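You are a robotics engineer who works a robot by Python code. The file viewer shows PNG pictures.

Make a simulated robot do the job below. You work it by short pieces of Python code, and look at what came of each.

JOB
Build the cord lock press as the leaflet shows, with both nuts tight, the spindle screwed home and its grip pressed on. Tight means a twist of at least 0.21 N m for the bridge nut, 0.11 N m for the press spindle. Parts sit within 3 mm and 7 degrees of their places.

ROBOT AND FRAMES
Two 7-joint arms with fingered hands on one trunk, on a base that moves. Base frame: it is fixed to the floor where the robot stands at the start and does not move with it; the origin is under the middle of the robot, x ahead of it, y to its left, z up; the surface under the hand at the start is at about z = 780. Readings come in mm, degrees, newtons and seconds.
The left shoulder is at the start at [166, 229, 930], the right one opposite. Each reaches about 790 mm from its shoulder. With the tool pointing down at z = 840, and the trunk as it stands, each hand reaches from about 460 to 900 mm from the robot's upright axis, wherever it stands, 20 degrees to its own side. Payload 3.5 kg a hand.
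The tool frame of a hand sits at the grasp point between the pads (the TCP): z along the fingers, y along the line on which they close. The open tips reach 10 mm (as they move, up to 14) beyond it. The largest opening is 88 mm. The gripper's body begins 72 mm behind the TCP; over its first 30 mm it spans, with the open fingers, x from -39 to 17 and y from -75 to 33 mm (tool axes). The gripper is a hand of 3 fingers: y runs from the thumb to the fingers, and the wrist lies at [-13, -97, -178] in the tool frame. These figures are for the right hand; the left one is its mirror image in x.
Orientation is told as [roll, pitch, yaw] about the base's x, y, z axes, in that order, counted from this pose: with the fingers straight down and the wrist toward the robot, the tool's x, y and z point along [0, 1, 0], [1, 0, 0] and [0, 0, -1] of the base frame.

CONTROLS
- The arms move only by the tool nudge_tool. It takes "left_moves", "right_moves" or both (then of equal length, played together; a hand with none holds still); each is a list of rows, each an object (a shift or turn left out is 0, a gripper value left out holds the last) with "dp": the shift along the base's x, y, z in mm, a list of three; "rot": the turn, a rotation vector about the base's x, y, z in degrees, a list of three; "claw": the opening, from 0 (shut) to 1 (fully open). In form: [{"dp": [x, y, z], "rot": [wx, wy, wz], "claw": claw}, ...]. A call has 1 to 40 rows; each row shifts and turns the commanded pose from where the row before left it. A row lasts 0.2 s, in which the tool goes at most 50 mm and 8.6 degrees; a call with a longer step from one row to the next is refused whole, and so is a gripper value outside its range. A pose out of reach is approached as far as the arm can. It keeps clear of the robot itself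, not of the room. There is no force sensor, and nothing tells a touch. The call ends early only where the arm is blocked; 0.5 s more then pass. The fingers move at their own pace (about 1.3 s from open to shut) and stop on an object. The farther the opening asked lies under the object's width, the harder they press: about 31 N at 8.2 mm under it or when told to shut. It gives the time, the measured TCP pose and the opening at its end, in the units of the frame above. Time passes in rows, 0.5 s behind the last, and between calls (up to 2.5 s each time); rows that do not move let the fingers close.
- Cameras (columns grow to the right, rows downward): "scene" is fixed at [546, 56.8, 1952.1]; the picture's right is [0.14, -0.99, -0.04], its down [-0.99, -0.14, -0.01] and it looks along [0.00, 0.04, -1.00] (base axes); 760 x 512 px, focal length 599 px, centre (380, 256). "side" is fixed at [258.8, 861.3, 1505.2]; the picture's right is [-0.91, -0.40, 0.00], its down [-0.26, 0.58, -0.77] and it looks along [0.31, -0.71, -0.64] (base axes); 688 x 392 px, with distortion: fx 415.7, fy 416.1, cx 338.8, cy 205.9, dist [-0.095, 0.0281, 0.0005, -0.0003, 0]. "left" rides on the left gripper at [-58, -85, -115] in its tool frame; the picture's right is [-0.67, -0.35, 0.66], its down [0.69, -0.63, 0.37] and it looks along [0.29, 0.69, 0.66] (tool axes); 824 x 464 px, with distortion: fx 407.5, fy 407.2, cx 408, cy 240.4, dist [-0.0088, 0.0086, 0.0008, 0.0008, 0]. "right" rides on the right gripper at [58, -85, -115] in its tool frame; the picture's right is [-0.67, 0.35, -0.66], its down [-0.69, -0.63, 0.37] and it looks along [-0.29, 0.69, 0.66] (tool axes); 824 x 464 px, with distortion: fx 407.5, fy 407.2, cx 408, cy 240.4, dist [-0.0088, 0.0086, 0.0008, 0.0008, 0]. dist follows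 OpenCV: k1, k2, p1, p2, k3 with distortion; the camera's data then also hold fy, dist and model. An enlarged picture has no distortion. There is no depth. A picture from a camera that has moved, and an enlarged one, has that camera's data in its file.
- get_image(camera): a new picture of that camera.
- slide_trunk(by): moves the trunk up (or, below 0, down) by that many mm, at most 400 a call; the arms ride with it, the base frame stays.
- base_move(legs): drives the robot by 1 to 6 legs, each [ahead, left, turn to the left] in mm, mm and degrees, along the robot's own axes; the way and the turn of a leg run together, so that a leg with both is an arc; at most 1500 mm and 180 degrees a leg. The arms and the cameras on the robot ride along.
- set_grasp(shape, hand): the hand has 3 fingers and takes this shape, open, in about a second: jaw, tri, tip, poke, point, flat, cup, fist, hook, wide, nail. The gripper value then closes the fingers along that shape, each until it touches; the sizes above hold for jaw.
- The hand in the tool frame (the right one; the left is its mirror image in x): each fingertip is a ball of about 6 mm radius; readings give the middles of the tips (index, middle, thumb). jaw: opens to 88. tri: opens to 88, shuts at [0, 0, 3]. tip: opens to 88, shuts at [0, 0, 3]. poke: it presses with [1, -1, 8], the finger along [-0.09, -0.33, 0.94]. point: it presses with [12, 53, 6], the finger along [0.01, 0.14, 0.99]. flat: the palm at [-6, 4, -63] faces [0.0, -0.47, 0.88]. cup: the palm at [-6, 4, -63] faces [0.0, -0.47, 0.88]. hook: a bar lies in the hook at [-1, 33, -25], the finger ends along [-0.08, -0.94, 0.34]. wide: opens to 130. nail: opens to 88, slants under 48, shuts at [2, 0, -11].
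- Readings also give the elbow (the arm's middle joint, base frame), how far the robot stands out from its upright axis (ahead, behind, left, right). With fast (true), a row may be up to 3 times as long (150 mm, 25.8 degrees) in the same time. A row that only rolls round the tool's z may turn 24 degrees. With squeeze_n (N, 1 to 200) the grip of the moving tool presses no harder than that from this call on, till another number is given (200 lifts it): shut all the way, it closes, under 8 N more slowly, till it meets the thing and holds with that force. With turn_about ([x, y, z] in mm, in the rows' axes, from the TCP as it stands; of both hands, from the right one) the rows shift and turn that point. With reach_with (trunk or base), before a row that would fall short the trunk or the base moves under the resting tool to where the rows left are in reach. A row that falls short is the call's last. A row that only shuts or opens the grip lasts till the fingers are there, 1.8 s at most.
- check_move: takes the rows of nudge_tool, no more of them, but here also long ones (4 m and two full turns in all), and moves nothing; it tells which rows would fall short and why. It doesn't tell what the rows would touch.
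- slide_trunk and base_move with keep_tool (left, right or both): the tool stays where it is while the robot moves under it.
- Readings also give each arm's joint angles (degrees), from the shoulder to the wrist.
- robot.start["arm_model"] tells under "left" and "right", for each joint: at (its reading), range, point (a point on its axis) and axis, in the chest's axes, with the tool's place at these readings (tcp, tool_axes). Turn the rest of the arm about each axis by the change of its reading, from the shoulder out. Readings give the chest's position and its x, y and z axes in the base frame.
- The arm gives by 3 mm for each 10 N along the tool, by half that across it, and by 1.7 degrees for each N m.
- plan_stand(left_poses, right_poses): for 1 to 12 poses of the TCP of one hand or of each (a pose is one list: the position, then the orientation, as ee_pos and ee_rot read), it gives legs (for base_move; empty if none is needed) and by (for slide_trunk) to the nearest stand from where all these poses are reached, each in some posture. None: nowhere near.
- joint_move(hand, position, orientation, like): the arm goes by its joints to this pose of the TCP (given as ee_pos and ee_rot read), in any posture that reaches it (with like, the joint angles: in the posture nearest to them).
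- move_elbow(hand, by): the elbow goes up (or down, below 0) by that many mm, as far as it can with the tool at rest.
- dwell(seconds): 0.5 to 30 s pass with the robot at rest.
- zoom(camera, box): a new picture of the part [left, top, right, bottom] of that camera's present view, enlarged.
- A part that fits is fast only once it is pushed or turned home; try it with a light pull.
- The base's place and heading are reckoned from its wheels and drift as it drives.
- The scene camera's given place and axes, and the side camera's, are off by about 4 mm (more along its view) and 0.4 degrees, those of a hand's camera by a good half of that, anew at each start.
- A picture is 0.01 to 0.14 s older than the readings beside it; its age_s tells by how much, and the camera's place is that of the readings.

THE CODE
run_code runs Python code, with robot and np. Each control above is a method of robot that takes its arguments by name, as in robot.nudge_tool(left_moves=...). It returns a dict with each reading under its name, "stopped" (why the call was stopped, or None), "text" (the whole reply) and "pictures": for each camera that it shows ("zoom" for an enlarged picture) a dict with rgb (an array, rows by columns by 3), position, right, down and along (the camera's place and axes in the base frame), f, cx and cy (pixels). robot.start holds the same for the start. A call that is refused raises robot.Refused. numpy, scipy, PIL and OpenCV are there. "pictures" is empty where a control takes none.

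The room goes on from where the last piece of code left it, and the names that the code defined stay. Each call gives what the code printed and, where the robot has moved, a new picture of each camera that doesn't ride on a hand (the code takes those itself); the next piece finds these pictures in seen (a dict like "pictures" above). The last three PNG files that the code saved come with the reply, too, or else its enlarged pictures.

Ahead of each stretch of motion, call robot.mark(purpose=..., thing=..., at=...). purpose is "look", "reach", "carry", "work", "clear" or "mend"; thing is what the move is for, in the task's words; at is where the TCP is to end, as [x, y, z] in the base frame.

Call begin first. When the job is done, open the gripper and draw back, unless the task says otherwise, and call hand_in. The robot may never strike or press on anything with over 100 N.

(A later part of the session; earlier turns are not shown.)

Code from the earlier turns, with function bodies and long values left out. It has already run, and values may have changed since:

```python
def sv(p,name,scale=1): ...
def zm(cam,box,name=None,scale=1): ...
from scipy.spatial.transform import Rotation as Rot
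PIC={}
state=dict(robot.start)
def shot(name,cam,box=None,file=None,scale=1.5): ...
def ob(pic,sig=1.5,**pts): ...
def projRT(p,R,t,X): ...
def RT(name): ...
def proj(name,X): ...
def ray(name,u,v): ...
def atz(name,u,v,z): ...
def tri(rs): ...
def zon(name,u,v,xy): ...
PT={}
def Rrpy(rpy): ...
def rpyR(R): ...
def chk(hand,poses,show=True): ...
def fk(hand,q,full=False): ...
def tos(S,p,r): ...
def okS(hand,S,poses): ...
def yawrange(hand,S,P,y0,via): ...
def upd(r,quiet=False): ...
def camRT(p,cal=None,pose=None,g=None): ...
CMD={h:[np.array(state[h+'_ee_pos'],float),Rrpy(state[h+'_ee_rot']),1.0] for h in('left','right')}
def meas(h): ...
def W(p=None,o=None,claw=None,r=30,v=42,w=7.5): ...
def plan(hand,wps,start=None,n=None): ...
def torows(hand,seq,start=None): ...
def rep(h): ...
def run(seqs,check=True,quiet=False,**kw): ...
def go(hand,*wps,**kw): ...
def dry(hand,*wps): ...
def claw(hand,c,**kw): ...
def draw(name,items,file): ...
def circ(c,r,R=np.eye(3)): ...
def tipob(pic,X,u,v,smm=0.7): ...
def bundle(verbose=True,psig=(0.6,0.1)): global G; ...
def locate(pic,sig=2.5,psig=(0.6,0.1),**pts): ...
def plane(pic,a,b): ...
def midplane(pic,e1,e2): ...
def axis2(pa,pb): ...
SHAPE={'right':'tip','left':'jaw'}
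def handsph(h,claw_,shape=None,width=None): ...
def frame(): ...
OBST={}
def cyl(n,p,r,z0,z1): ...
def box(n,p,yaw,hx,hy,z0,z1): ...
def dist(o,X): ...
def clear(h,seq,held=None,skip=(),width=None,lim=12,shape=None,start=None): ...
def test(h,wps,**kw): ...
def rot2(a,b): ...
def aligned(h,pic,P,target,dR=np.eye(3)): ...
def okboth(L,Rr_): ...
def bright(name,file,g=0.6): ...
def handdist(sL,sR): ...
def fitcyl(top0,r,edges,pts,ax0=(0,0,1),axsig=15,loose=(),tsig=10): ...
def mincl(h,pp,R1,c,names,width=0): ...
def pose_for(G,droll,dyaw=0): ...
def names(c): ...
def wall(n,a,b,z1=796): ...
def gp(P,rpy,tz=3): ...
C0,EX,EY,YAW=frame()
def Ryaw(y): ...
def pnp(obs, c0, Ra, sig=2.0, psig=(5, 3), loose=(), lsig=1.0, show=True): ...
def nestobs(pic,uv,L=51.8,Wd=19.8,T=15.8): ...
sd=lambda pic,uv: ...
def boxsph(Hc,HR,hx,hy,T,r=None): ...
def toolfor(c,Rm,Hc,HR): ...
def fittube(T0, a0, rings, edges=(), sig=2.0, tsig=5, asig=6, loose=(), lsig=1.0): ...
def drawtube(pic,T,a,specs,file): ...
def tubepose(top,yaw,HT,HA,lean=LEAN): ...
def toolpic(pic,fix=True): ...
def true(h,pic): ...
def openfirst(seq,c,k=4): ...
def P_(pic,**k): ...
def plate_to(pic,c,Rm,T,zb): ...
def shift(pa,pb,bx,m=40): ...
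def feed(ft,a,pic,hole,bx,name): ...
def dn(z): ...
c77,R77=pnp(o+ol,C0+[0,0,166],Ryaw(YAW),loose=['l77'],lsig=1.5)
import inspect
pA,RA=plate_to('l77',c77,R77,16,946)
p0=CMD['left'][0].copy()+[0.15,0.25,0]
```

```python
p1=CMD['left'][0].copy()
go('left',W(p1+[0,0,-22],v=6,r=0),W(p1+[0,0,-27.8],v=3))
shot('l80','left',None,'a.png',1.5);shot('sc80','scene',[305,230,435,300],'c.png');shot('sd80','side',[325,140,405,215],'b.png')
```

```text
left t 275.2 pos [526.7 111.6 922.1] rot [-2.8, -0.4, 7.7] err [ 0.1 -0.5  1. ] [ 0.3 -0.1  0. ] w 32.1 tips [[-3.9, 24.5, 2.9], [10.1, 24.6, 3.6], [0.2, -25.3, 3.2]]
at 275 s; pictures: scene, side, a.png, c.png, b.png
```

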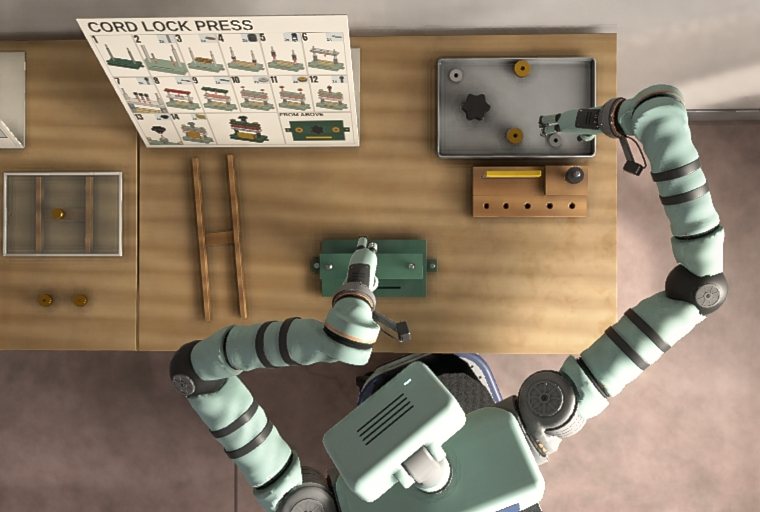

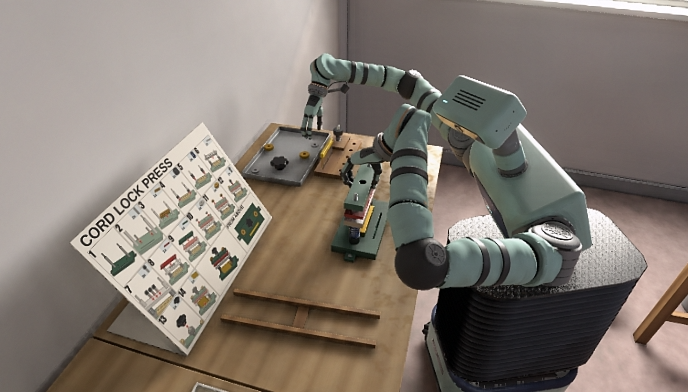

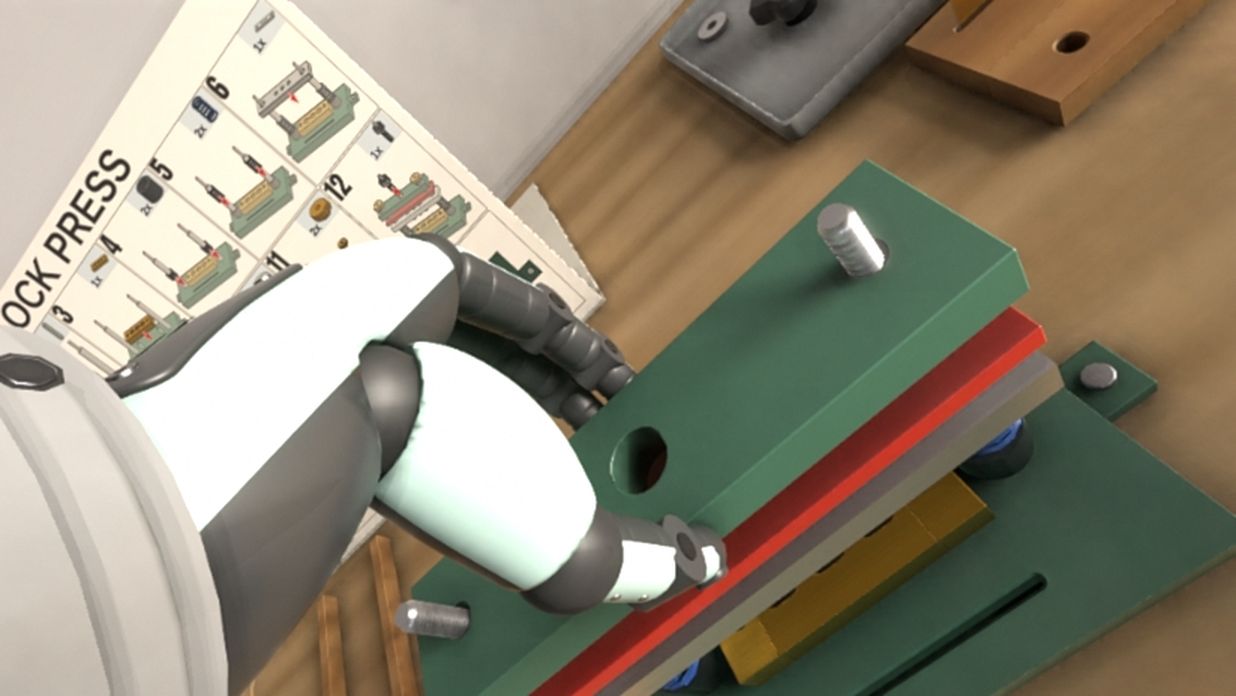

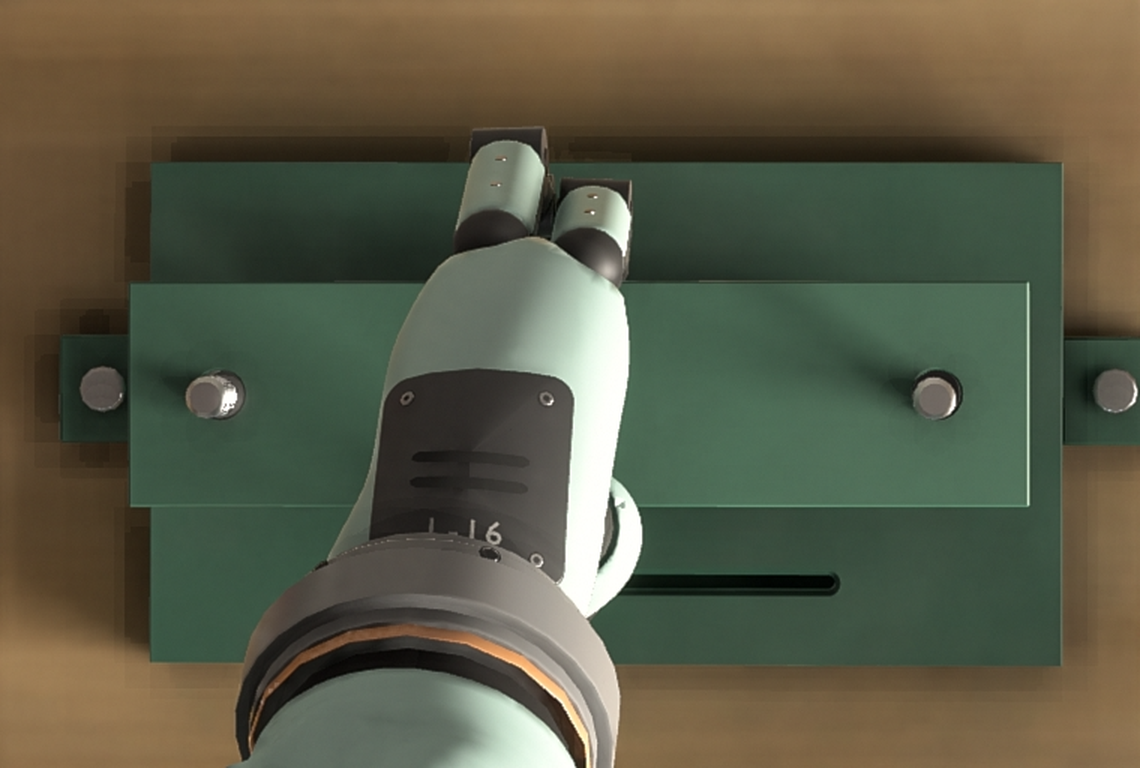

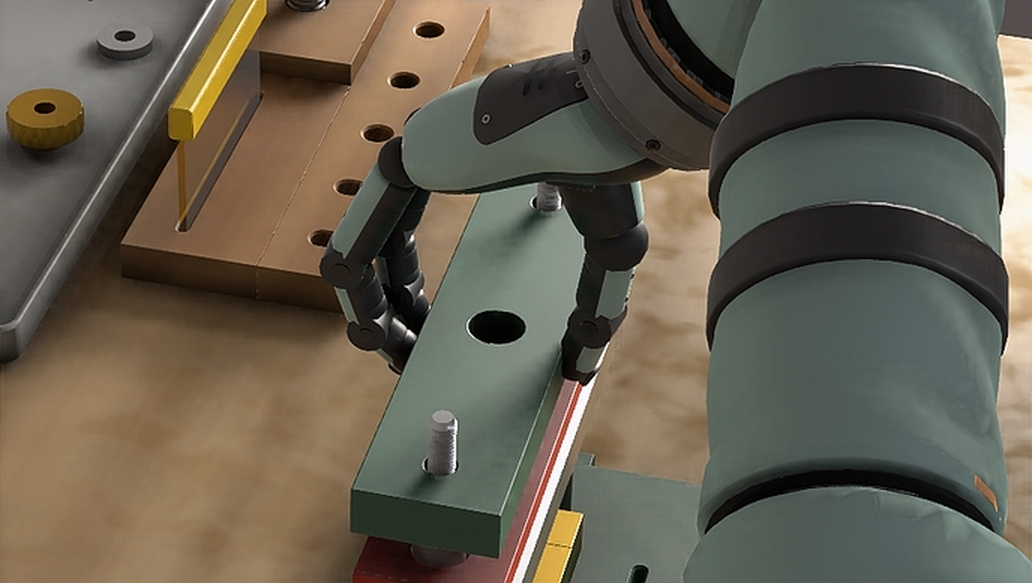

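```python
shot('lf1','side',[135,225,225,315],'a.png');shot('lf2','scene',[170,72,290,150],'b.png');shot('lf3','scene',[270,72,365,150],'c.png')
print(list(OBST))
```

```text
['colL', 'studL', 'colR', 'studR', 'base', 'table', 'guard', 'holder', 'spindle', 'spindlepin', 'n1', 'n2', 'w1', 'w2', 'grip', 'dR', 'dL', 'tw0', 'tw1', 'tw2', 'tw3', 'nest', 'spR', 'spL', 'block', 'silverP', 'qR', 'qM', 'qL', 'redP']
at 275 s; pictures: a.png, b.png, c.png
```

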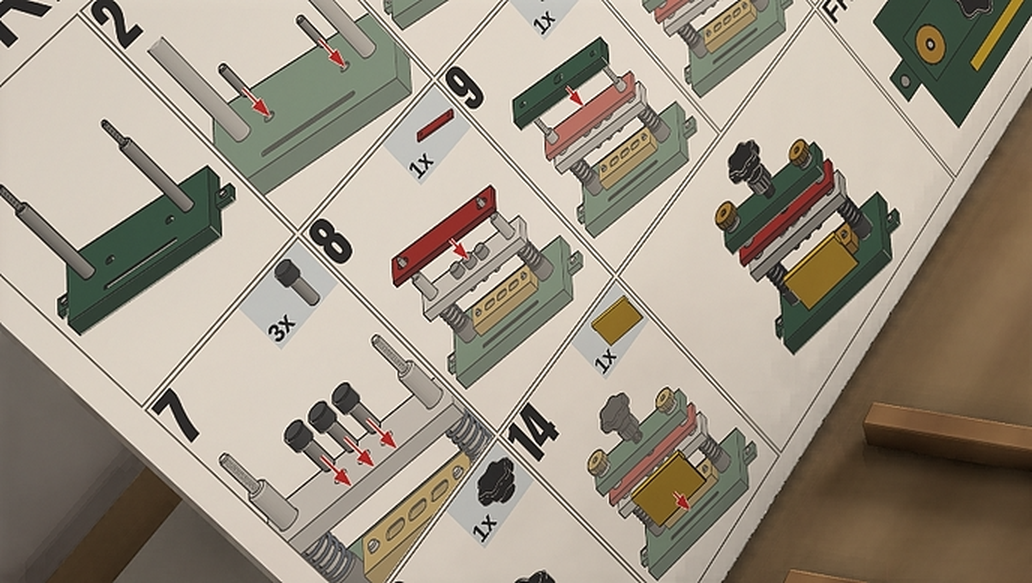

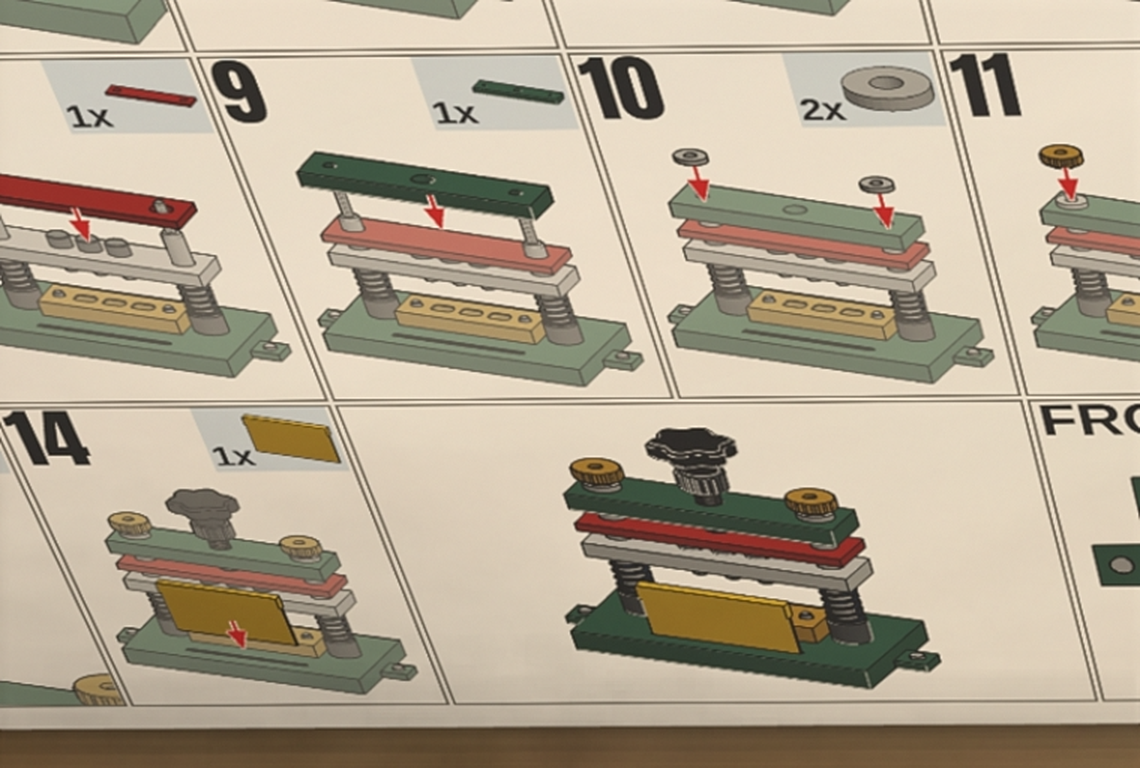

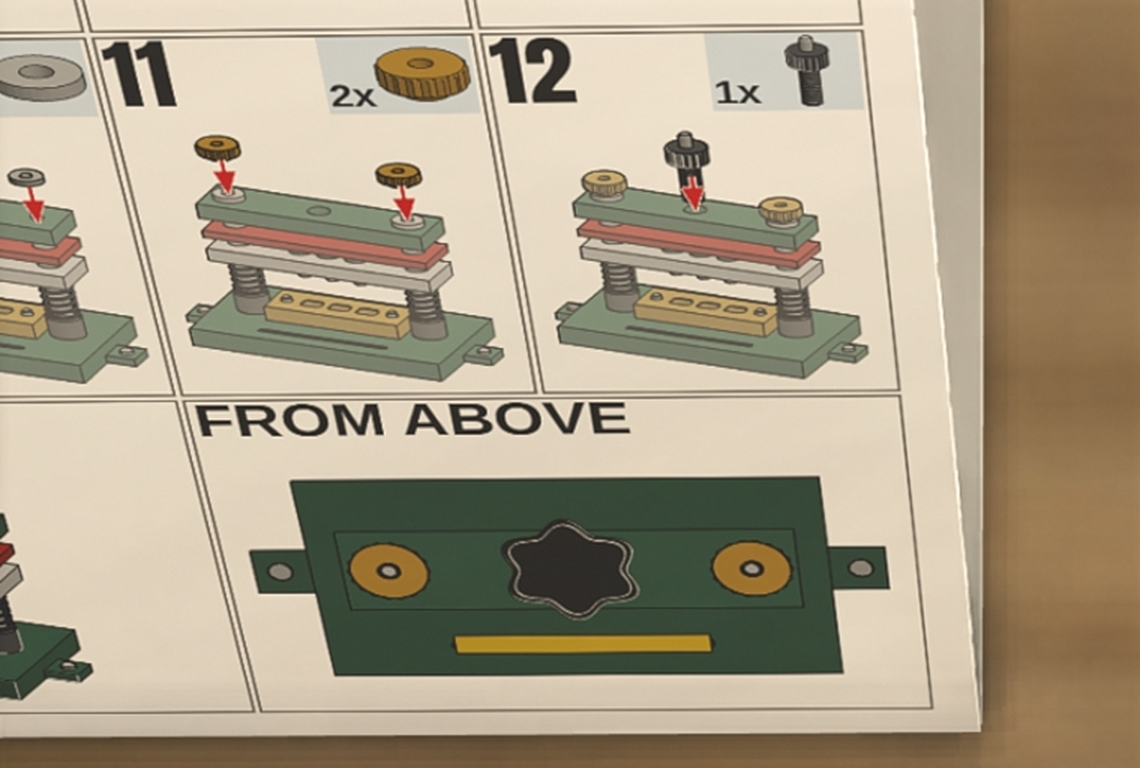

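```python
box('bridge',C0,YAW,22,88,909.4,925.4)
p1=CMD['left'][0].copy()
wpsL=[W(p1+[0,0,45],r=25,v=25),W([480,165,990],r=40),W([415,235,975],[0,0,20])]
s=plan('left',wpsL,start=[p1,CMD['left'][1],0.64]);clear('left',s,start=[p1,CMD['left'][1],0.64])
print(robot.check_move(left_moves=torows('left',s))['text'])
print([k for k in state], state['left_elbow'])
```

```text
rows 8 near: {'bridge': (5.3, 'thumb', 0)}
every row is in reach
left fingertips at the last pose, as now bent (base frame): [[439.0, 239.0, 972.0], [435.0, 253.0, 971.0], [391.0, 226.0, 972.0]]
['stopped', 'text', 't', 'left_ee_pos', 'left_ee_rot', 'left_grip_width', 'left_shape', 'left_fingertips', 'left_joint angles', 'left_elbow', 'right_ee_pos', 'right_ee_rot', 'right_grip_width', 'right_shape', 'right_fingertips', 'right_joint angles', 'right_elbow', 'trunk travel left (down, up)', 'robot x, y, heading', 'stands out', 'chest position', 'chest axes', 'pictures', 'arm_model', "right joints allow a turn about the tool's z of", "left joints allow a turn about the tool's z of"] [316.8, 358.0, 990.0]
at 275 s; pictures: scene, side
```

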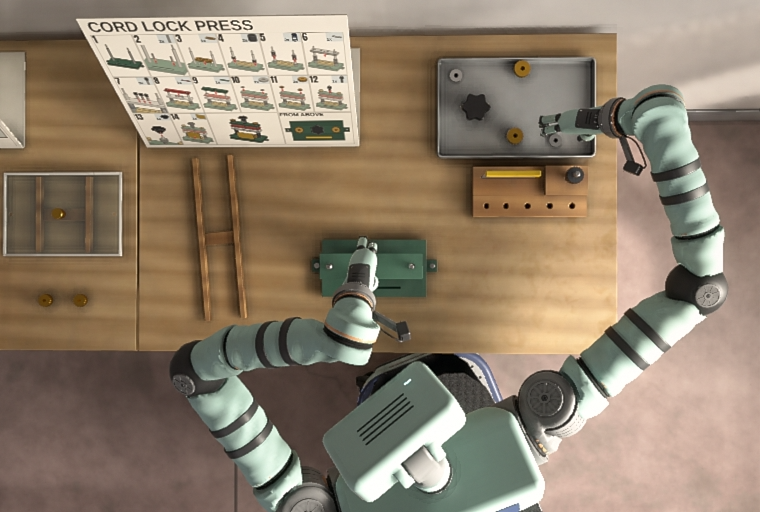

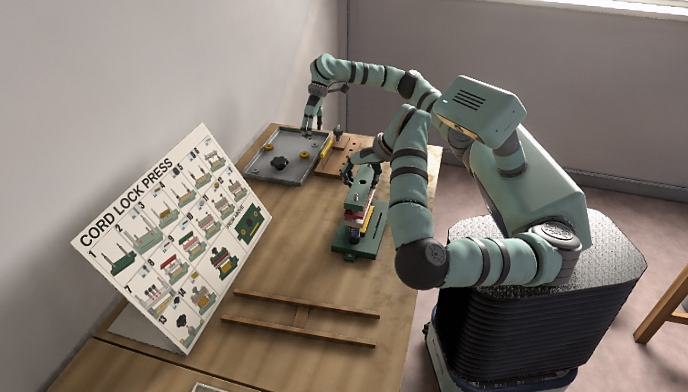

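```python
robot.mark(purpose='clear',thing='bridge',at=[415,245,975])
claw('left',0.6)
wpsL=[W(p1+[0,0,45],r=25,v=25),W([480,165,990],r=40),W([415,245,975],[0,0,20])]
go('left',*wpsL)
robot.mark(purpose='reach',thing='washer',at=[814,-200,779])
upd(robot.set_grasp(shape='nail',hand='right'));SHAPE['right']='nail';CMD['right'][2]=1.0;rep('right')
shot('r81','right',None,'a.png',1.5);shot('l81','left',None,'c.png',1.5);shot('sd81','side',[325,140,405,225],'b.png')
```

```text
left t 276.6 pos [526.6 112.2 921.6] rot [-2.8, -0.4, 7.7] err [0.  0.1 0.5] [ 0.3 -0.1  0. ] w 53.6 tips [[-4.3, 32.9, 3.8], [9.9, 33.6, 3.3], [-0.2, -33.7, 3.2]]
left t 278.6 pos [413.8 245.5 975.3] rot [-0.1, -0.1, 19.9] err [-1.2  0.5  0.3] [-0.1 -0.1 -0.1] w 53.3 tips [[-5.8, 31.8, 2.9], [9.9, 33.6, 3.3], [-0.2, -33.7, 3.2]]
right t 279.5 pos [ 816.  -200.4  834.8] rot [0.1, -0.1, 84.9] err [ 2.  -0.2 -0.2] [ 0.1  0.1 -0.1] w 75.8 tips [[0.7, 48.5, 2.2], [-7.8, -3.3, -35.8], [0.3, -49.8, 1.0]]
at 281 s; pictures: scene, side, a.png, c.png, b.png
```

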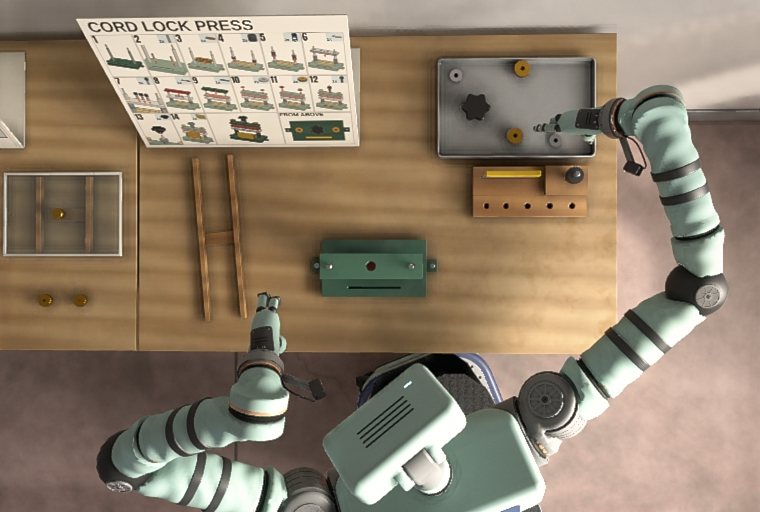

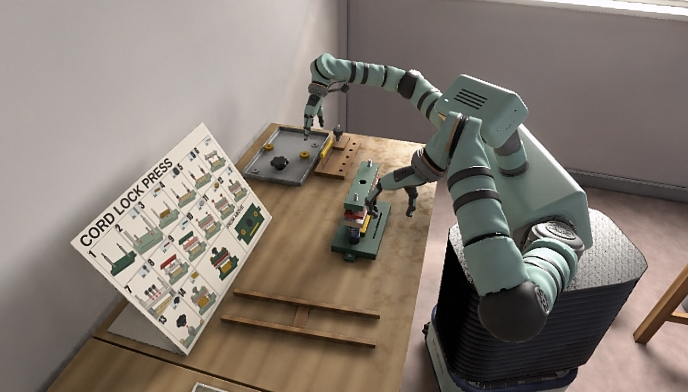

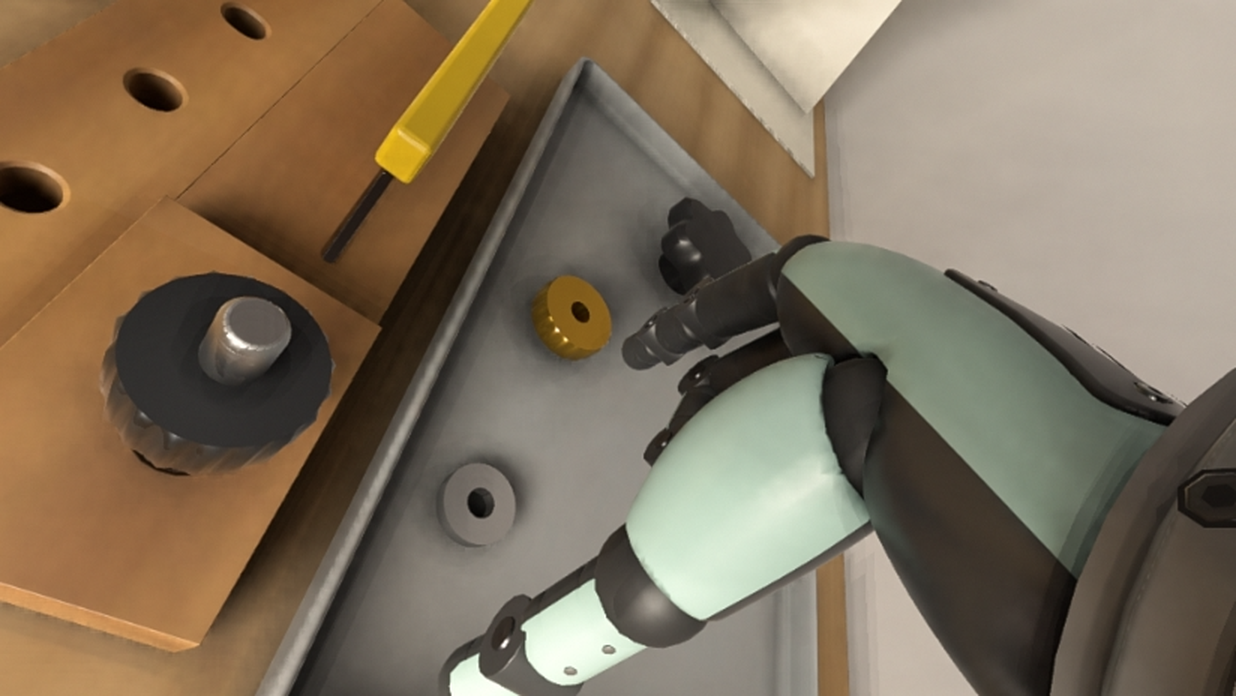

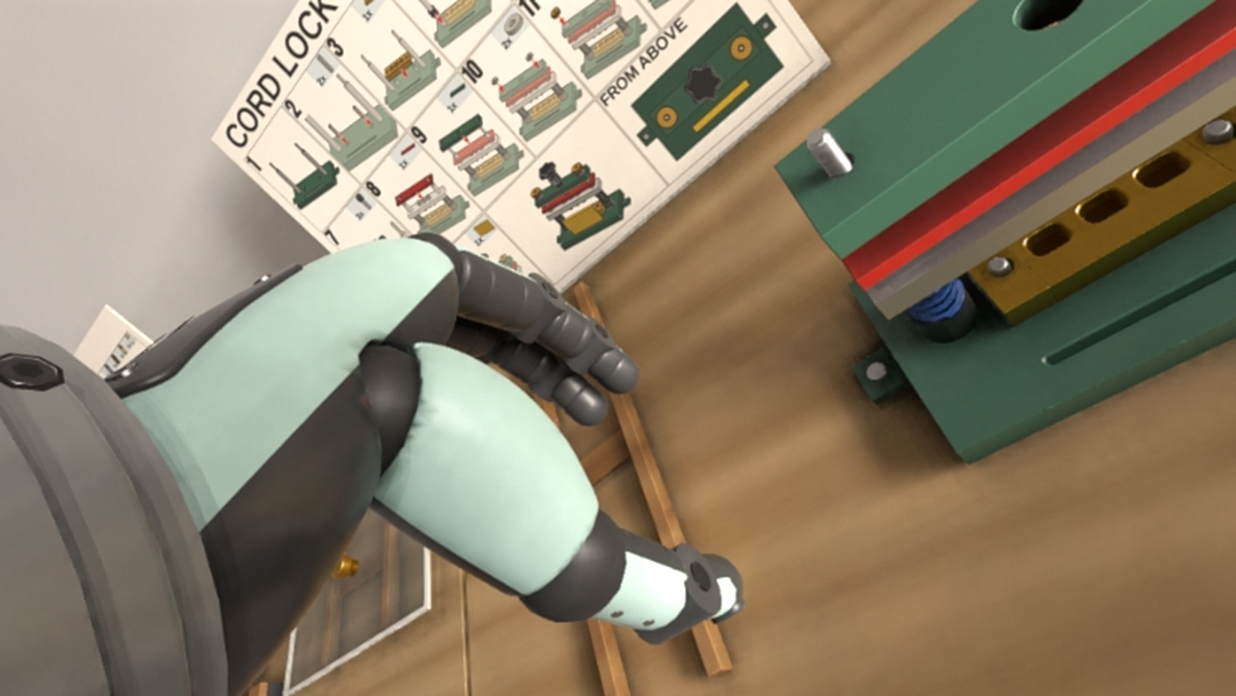

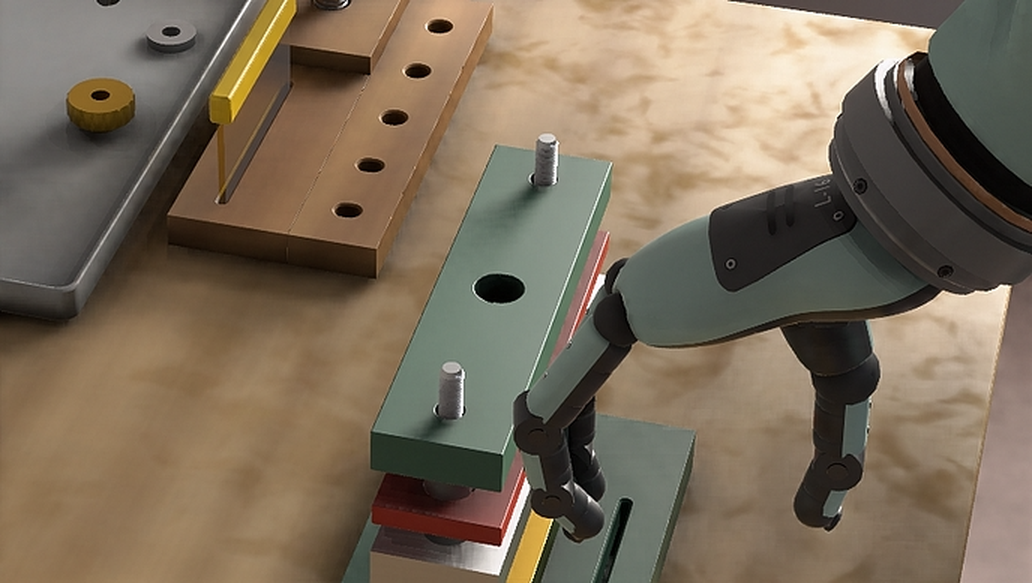

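```python
shot('r81z','right',[270,290,370,380],'a.png')
pp,RR=true('right','r81');print(pp,CMD['right'][0])
print(atz('r81',(478,504),788), atz('r81',(580,312),797.9))
draw('r81z',[(circ(PT['w1'],12,np.eye(3)),(255,0,0)),(circ(PT['w1'],4.5,np.eye(3)),(255,0,0)),(circ(PT['w1']-[0,0,5],12,np.eye(3)),(0,255,0))],'b.png')
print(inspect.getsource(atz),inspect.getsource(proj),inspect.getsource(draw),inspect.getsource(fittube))
```

```text
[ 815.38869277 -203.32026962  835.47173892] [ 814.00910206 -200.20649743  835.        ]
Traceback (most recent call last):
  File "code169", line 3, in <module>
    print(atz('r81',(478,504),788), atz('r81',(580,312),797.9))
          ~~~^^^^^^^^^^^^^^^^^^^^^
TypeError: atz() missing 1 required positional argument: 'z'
at 283 s; pictures: a.png
```

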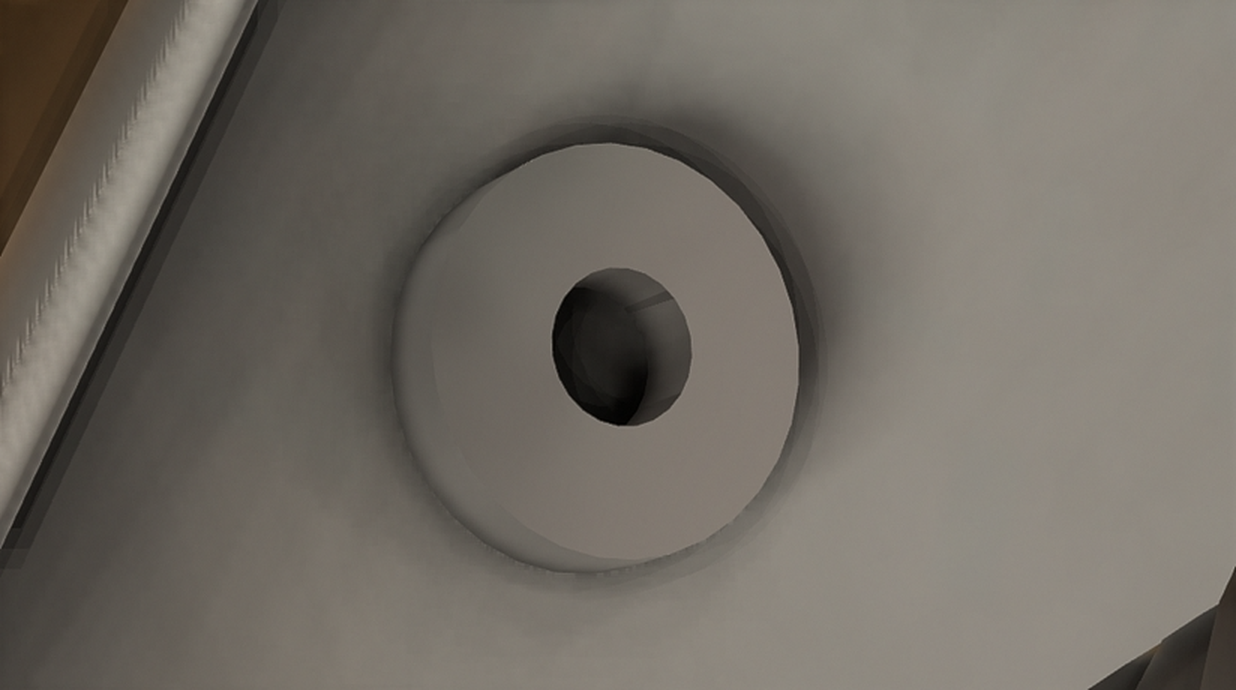

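```python
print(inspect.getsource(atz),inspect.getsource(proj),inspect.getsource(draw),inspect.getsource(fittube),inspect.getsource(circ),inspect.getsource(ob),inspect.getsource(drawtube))
locate('r81z',w1=(622,346.5))
locate('r81',n1=(580,312),spT=(254,321))
w=atz('r81z',622,346.5,788);pp,RR=true('right','r81');print(w,pp,pp-CMD['right'][0])
draw('r81z',[(circ(w,12,np.eye(3)),(255,0,0)),(circ(w,4.5,np.eye(3)),(255,0,0)),(circ(w-[0,0,5],12,np.eye(3)),(0,255,0))],'b.png')
```

```text
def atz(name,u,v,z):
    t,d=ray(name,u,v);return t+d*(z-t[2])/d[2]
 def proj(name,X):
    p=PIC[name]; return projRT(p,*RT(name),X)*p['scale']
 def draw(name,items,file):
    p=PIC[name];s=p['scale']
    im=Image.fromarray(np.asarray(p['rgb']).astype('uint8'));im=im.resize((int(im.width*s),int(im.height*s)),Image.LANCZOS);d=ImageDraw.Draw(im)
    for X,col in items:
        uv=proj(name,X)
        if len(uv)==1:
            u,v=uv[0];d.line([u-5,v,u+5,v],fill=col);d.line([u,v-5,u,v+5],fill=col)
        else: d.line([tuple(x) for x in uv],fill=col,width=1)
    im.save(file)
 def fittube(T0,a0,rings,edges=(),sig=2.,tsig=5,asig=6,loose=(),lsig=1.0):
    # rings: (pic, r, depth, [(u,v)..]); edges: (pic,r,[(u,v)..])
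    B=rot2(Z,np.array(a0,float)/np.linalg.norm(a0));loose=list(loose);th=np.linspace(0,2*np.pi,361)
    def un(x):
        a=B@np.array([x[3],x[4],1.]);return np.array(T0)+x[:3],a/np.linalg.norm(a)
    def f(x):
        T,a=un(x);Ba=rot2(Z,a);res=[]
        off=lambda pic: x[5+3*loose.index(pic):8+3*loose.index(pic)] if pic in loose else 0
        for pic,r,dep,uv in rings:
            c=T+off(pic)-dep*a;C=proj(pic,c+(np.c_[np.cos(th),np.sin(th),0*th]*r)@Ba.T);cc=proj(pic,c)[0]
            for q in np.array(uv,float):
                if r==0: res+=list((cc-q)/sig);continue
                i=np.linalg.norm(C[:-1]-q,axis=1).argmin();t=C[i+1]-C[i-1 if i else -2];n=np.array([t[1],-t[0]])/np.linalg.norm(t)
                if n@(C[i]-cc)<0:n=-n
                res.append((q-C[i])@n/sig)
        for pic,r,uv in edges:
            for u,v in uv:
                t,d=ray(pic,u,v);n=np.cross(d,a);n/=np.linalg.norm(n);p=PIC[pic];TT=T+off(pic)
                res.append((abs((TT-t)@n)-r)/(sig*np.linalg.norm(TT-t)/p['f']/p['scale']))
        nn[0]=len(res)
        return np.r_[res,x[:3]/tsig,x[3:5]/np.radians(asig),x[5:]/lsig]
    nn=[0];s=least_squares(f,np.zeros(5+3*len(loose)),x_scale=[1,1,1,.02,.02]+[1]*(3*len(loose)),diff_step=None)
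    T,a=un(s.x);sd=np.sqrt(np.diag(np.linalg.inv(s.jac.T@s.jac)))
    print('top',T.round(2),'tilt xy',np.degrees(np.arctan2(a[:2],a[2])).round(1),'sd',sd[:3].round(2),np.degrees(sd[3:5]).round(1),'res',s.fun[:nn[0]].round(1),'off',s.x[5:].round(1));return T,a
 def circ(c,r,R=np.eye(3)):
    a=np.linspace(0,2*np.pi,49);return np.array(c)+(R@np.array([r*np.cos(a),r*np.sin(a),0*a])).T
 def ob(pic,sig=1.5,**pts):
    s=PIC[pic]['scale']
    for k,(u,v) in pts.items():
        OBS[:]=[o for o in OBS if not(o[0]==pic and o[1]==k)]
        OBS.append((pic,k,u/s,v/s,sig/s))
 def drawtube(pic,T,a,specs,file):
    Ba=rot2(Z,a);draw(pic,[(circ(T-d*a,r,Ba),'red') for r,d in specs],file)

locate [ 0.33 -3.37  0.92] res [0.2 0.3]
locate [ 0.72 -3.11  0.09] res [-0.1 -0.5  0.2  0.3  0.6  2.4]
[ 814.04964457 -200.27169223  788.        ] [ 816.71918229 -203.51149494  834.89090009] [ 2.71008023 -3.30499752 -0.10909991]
at 283 s; pictures: b.png
```

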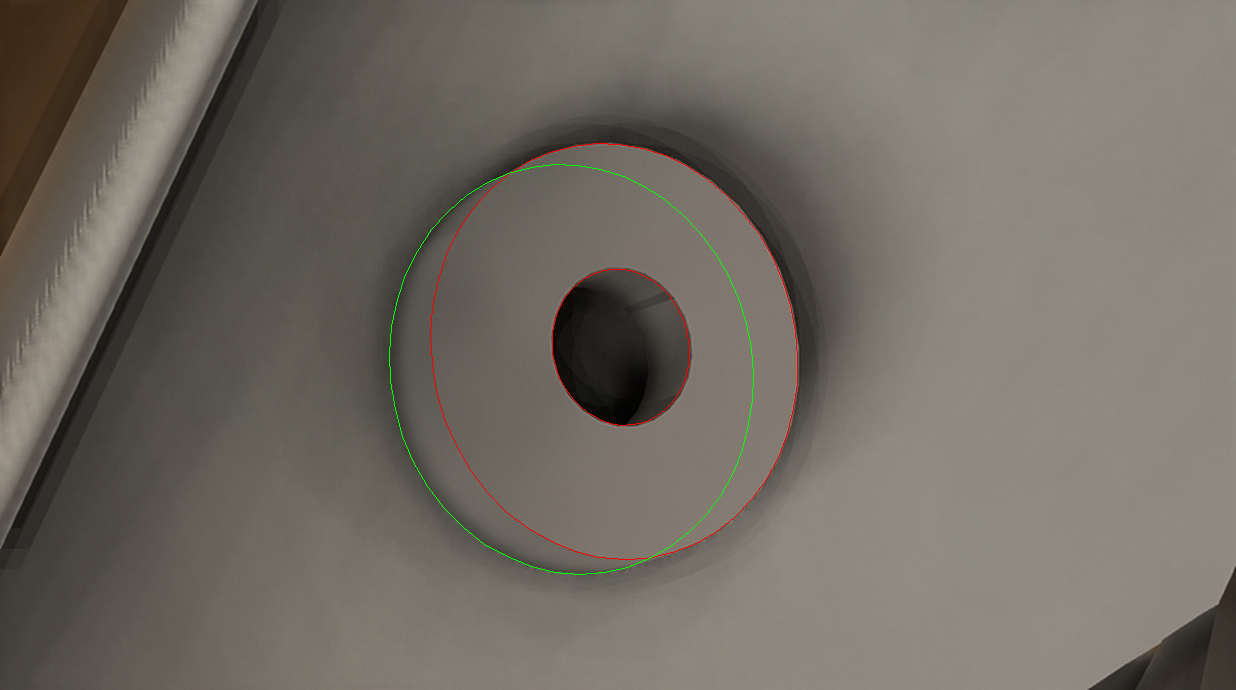

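```python
r=robot.get_image(camera='right');print(r['text']);print(toolpic('r81',False)[0],toolpic('r81z',False)[0])
print([k for k in PIC if PIC[k]['cam']=='right'][-8:])
for k in [k for k in PIC if PIC[k]['cam']=='right'][-8:]: print(k,PIC[k]['stamp'],toolpic(k,False)[0].round(1),toolpic(k)[0].round(1))
```

```text
taken
[ 815.38869277 -203.32026962  835.47173892] [ 815.3927144 -203.3186176  835.5751611]
['r68f', 'r68i', 'r70', 'r71', 'r71f', 'r71i', 'r81', 'r81z']
r68f 79 [526.6 110.2 918.9] [525.8 109.3 917.8]
r68i 80 [523.5 106.8 904.3] [523.5 106.8 904.3]
r70 82 [ 693.3 -247.2  821.1] [ 693.3 -247.2  821.1]
r71 84 [521.4 132.3 916.2] [522.3 131.9 916.8]
r71f 84 [521.4 132.3 916.2] [522.3 131.9 916.8]
r71i 85 [520.7 132.6 903.8] [520.7 132.6 903.8]
r81 101 [ 815.4 -203.3  835.5] [ 816.7 -203.5  834.9]
r81z 101 [ 815.4 -203.3  835.6] [ 816.7 -203.5  835. ]
at 285 s; pictures: none, as the robot has not moved
```

```python
Rw=CMD['right'][1]
pw=CMD['right'][0]+(w-pp)-Rw@[1,0,0]*1.0;pw[2]=795
print(pw)
s=plan('right',[W(pw,None,0.39,v=8)]);clear('right',s)
run({'right':s+[s[-1]]*1})
shot('r82','right',None,'a.png',1.5);shot('r82z','right',[300,230,480,370],'b.png');shot('sd82','side',[295,120,335,155],'c.png')
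print(state['text'])
```

```text
[ 812.33575904 -197.05385046  795.        ]
rows 7 near: {'w1': (2.8, 'thumb', 6), 'table': (6.5, 'thumb', 6)}
right t 290.0 pos [ 813.7 -196.2  795.6] rot [0.1, -0.1, 84.9] err [1.4 0.9 0.6] [ 0.1  0.1 -0.1] w 34.1 tips [[1.0, 22.8, -10.8], [-8.3, -3.6, -40.0], [0.4, -23.8, -12.6]]
t: 290.0
left_ee_pos: [413.7, 245.3, 975.6]
left_ee_rot: [-0.1, -0.1, 19.9]
left_grip_width: 53.3
left_shape: jaw
left_fingertips: [[-5.8, 31.8, 2.9], [9.9, 33.6, 3.3], [-0.2, -33.7, 3.2]]
left_joint angles: [129.4, 75.1, -46.4, 123.7, 140.8, -128.4, 115.6]
left_elbow: [172.6, 436.2, 1030.6]
right_ee_pos: [813.7, -196.2, 795.6]
right_ee_rot: [0.1, -0.1, 84.9]
right_grip_width: 34.1
right_shape: nail
right_fingertips: [[1.0, 22.8, -10.8], [-8.3, -3.6, -40.0], [0.4, -23.8, -12.6]]
right_joint angles: [78.7, 98.6, -45.9, 77.3, 153.4, -85.2, -31.1]
right_elbow: [561.4, -426.4, 948.8]
right joints allow a turn about the tool's z of: [140.0, -30.0]
trunk travel left (down, up): [-26.0, 429.0]
robot x, y, heading: [62.0, -118.0, 30.2]
stands out: [648.0, 265.0, 496.0, 592.0]
chest position: [160.9, -61.9, 912.8]
chest axes: [[0.7619, 0.4438, -0.4718], [-0.5029, 0.8643, 0.0009], [0.4082, 0.2366, 0.8817]]
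at 290 s; pictures: scene, side, a.png, b.png, c.png
```

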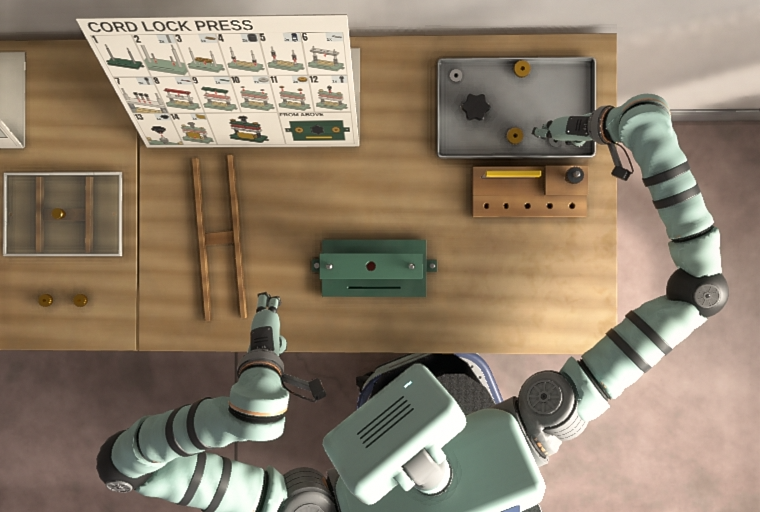

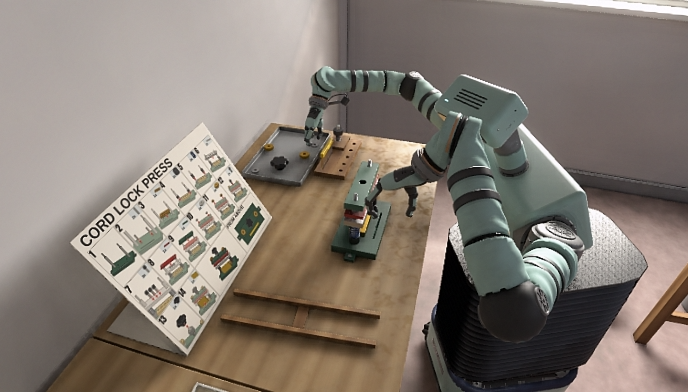

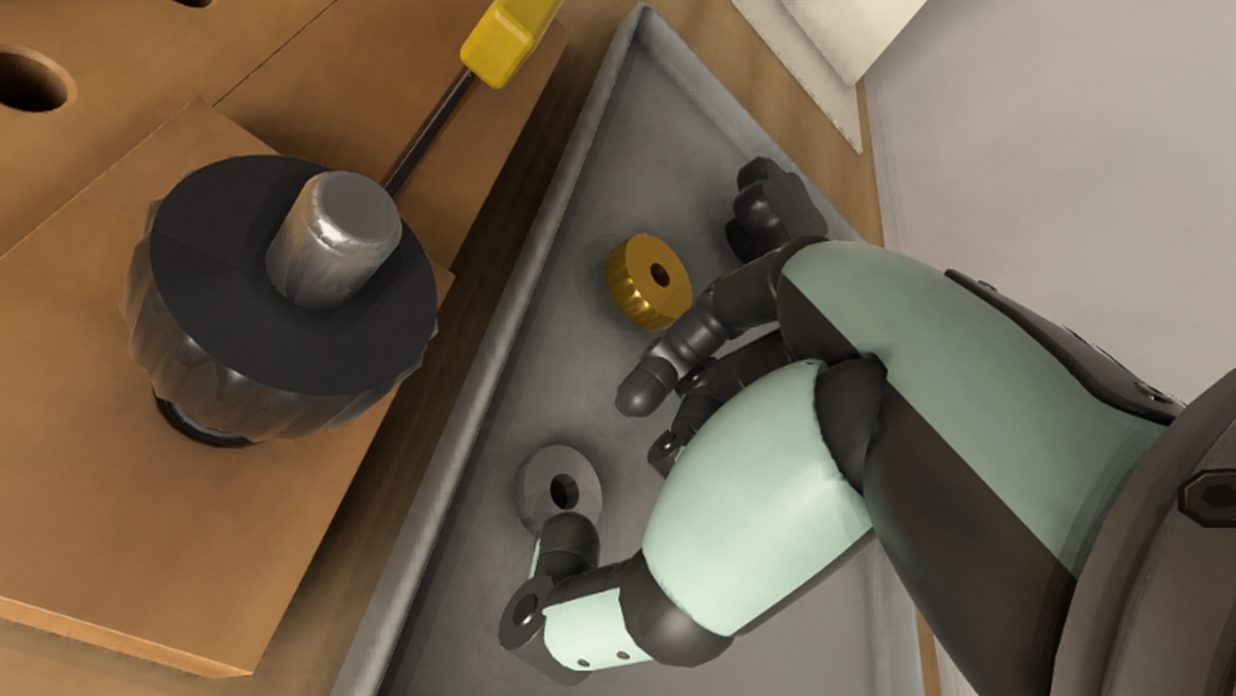

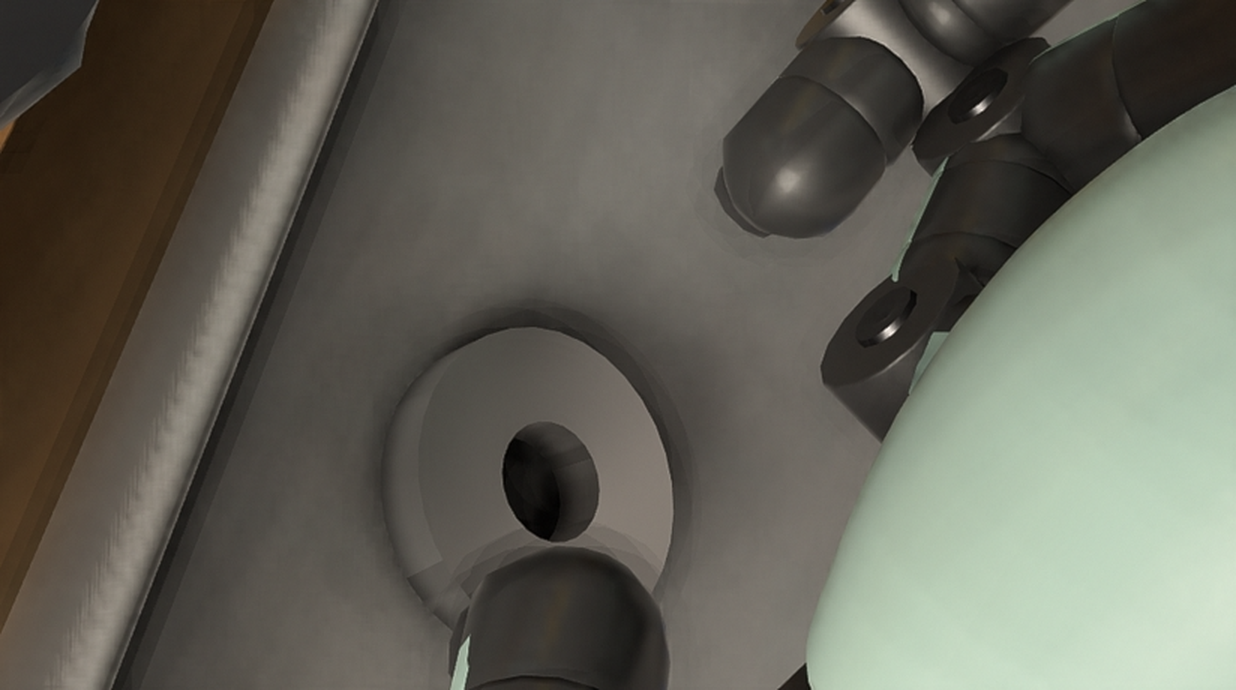

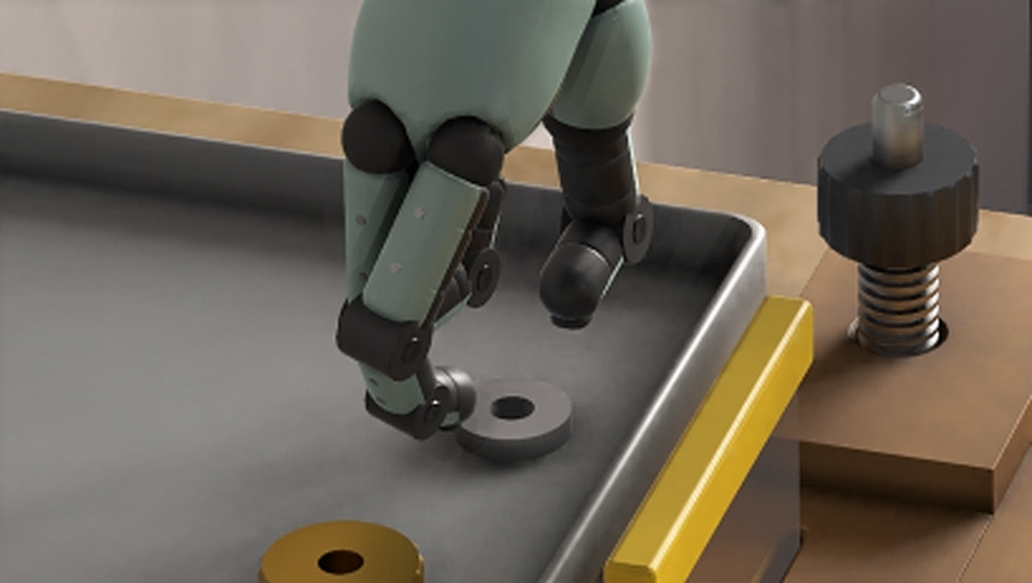

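```python
locate('r82z',w1=(551,481.5),sig=4)
locate('r82',n1=(659,273),spT=(355,207))
w=atz('r82z',551,481.5,788);pp,RR=true('right','r82');print(w,pp,pp-CMD['right'][0],RR.T@(w-pp))
tips=np.array(state['right_fingertips'])
draw('r82z',[(circ(w,12,np.eye(3)),(255,0,0)),(circ(w,4.5,np.eye(3)),(255,0,0)),(circ(w-[0,0,5],12,np.eye(3)),(0,255,0))]+[(pp+RR@t,(255,255,0)) for t in tips]+[(pp+RR@(t+[0,0,7]),(0,255,255)) for t in tips],'b.png')
draw('sd82',[(circ(w,12,np.eye(3)),(255,0,0))]+[(pp+RR@t,(255,255,0)) for t in tips]+[(pp+RR@(t+[0,0,7]),(0,255,255)) for t in tips],'c.png')
shot('r82y','right',[310,320,470,464],'a.png')
```

```text
locate [-0.21 -2.2  -1.5 ] res [1.1 0.4]
locate [ 0.39 -1.99 -2.08] res [ 0.6 -0.5  0.6  0.6  0.3  0.9]
[ 813.87254717 -200.48199706  788.        ] [ 814.09392638 -198.19154443  793.51885012] [ 1.75816734 -1.13769398 -1.48114988] [ 0.0187152  -2.30786349  5.5160044 ]
at 290 s; pictures: b.png, c.png, a.png
```

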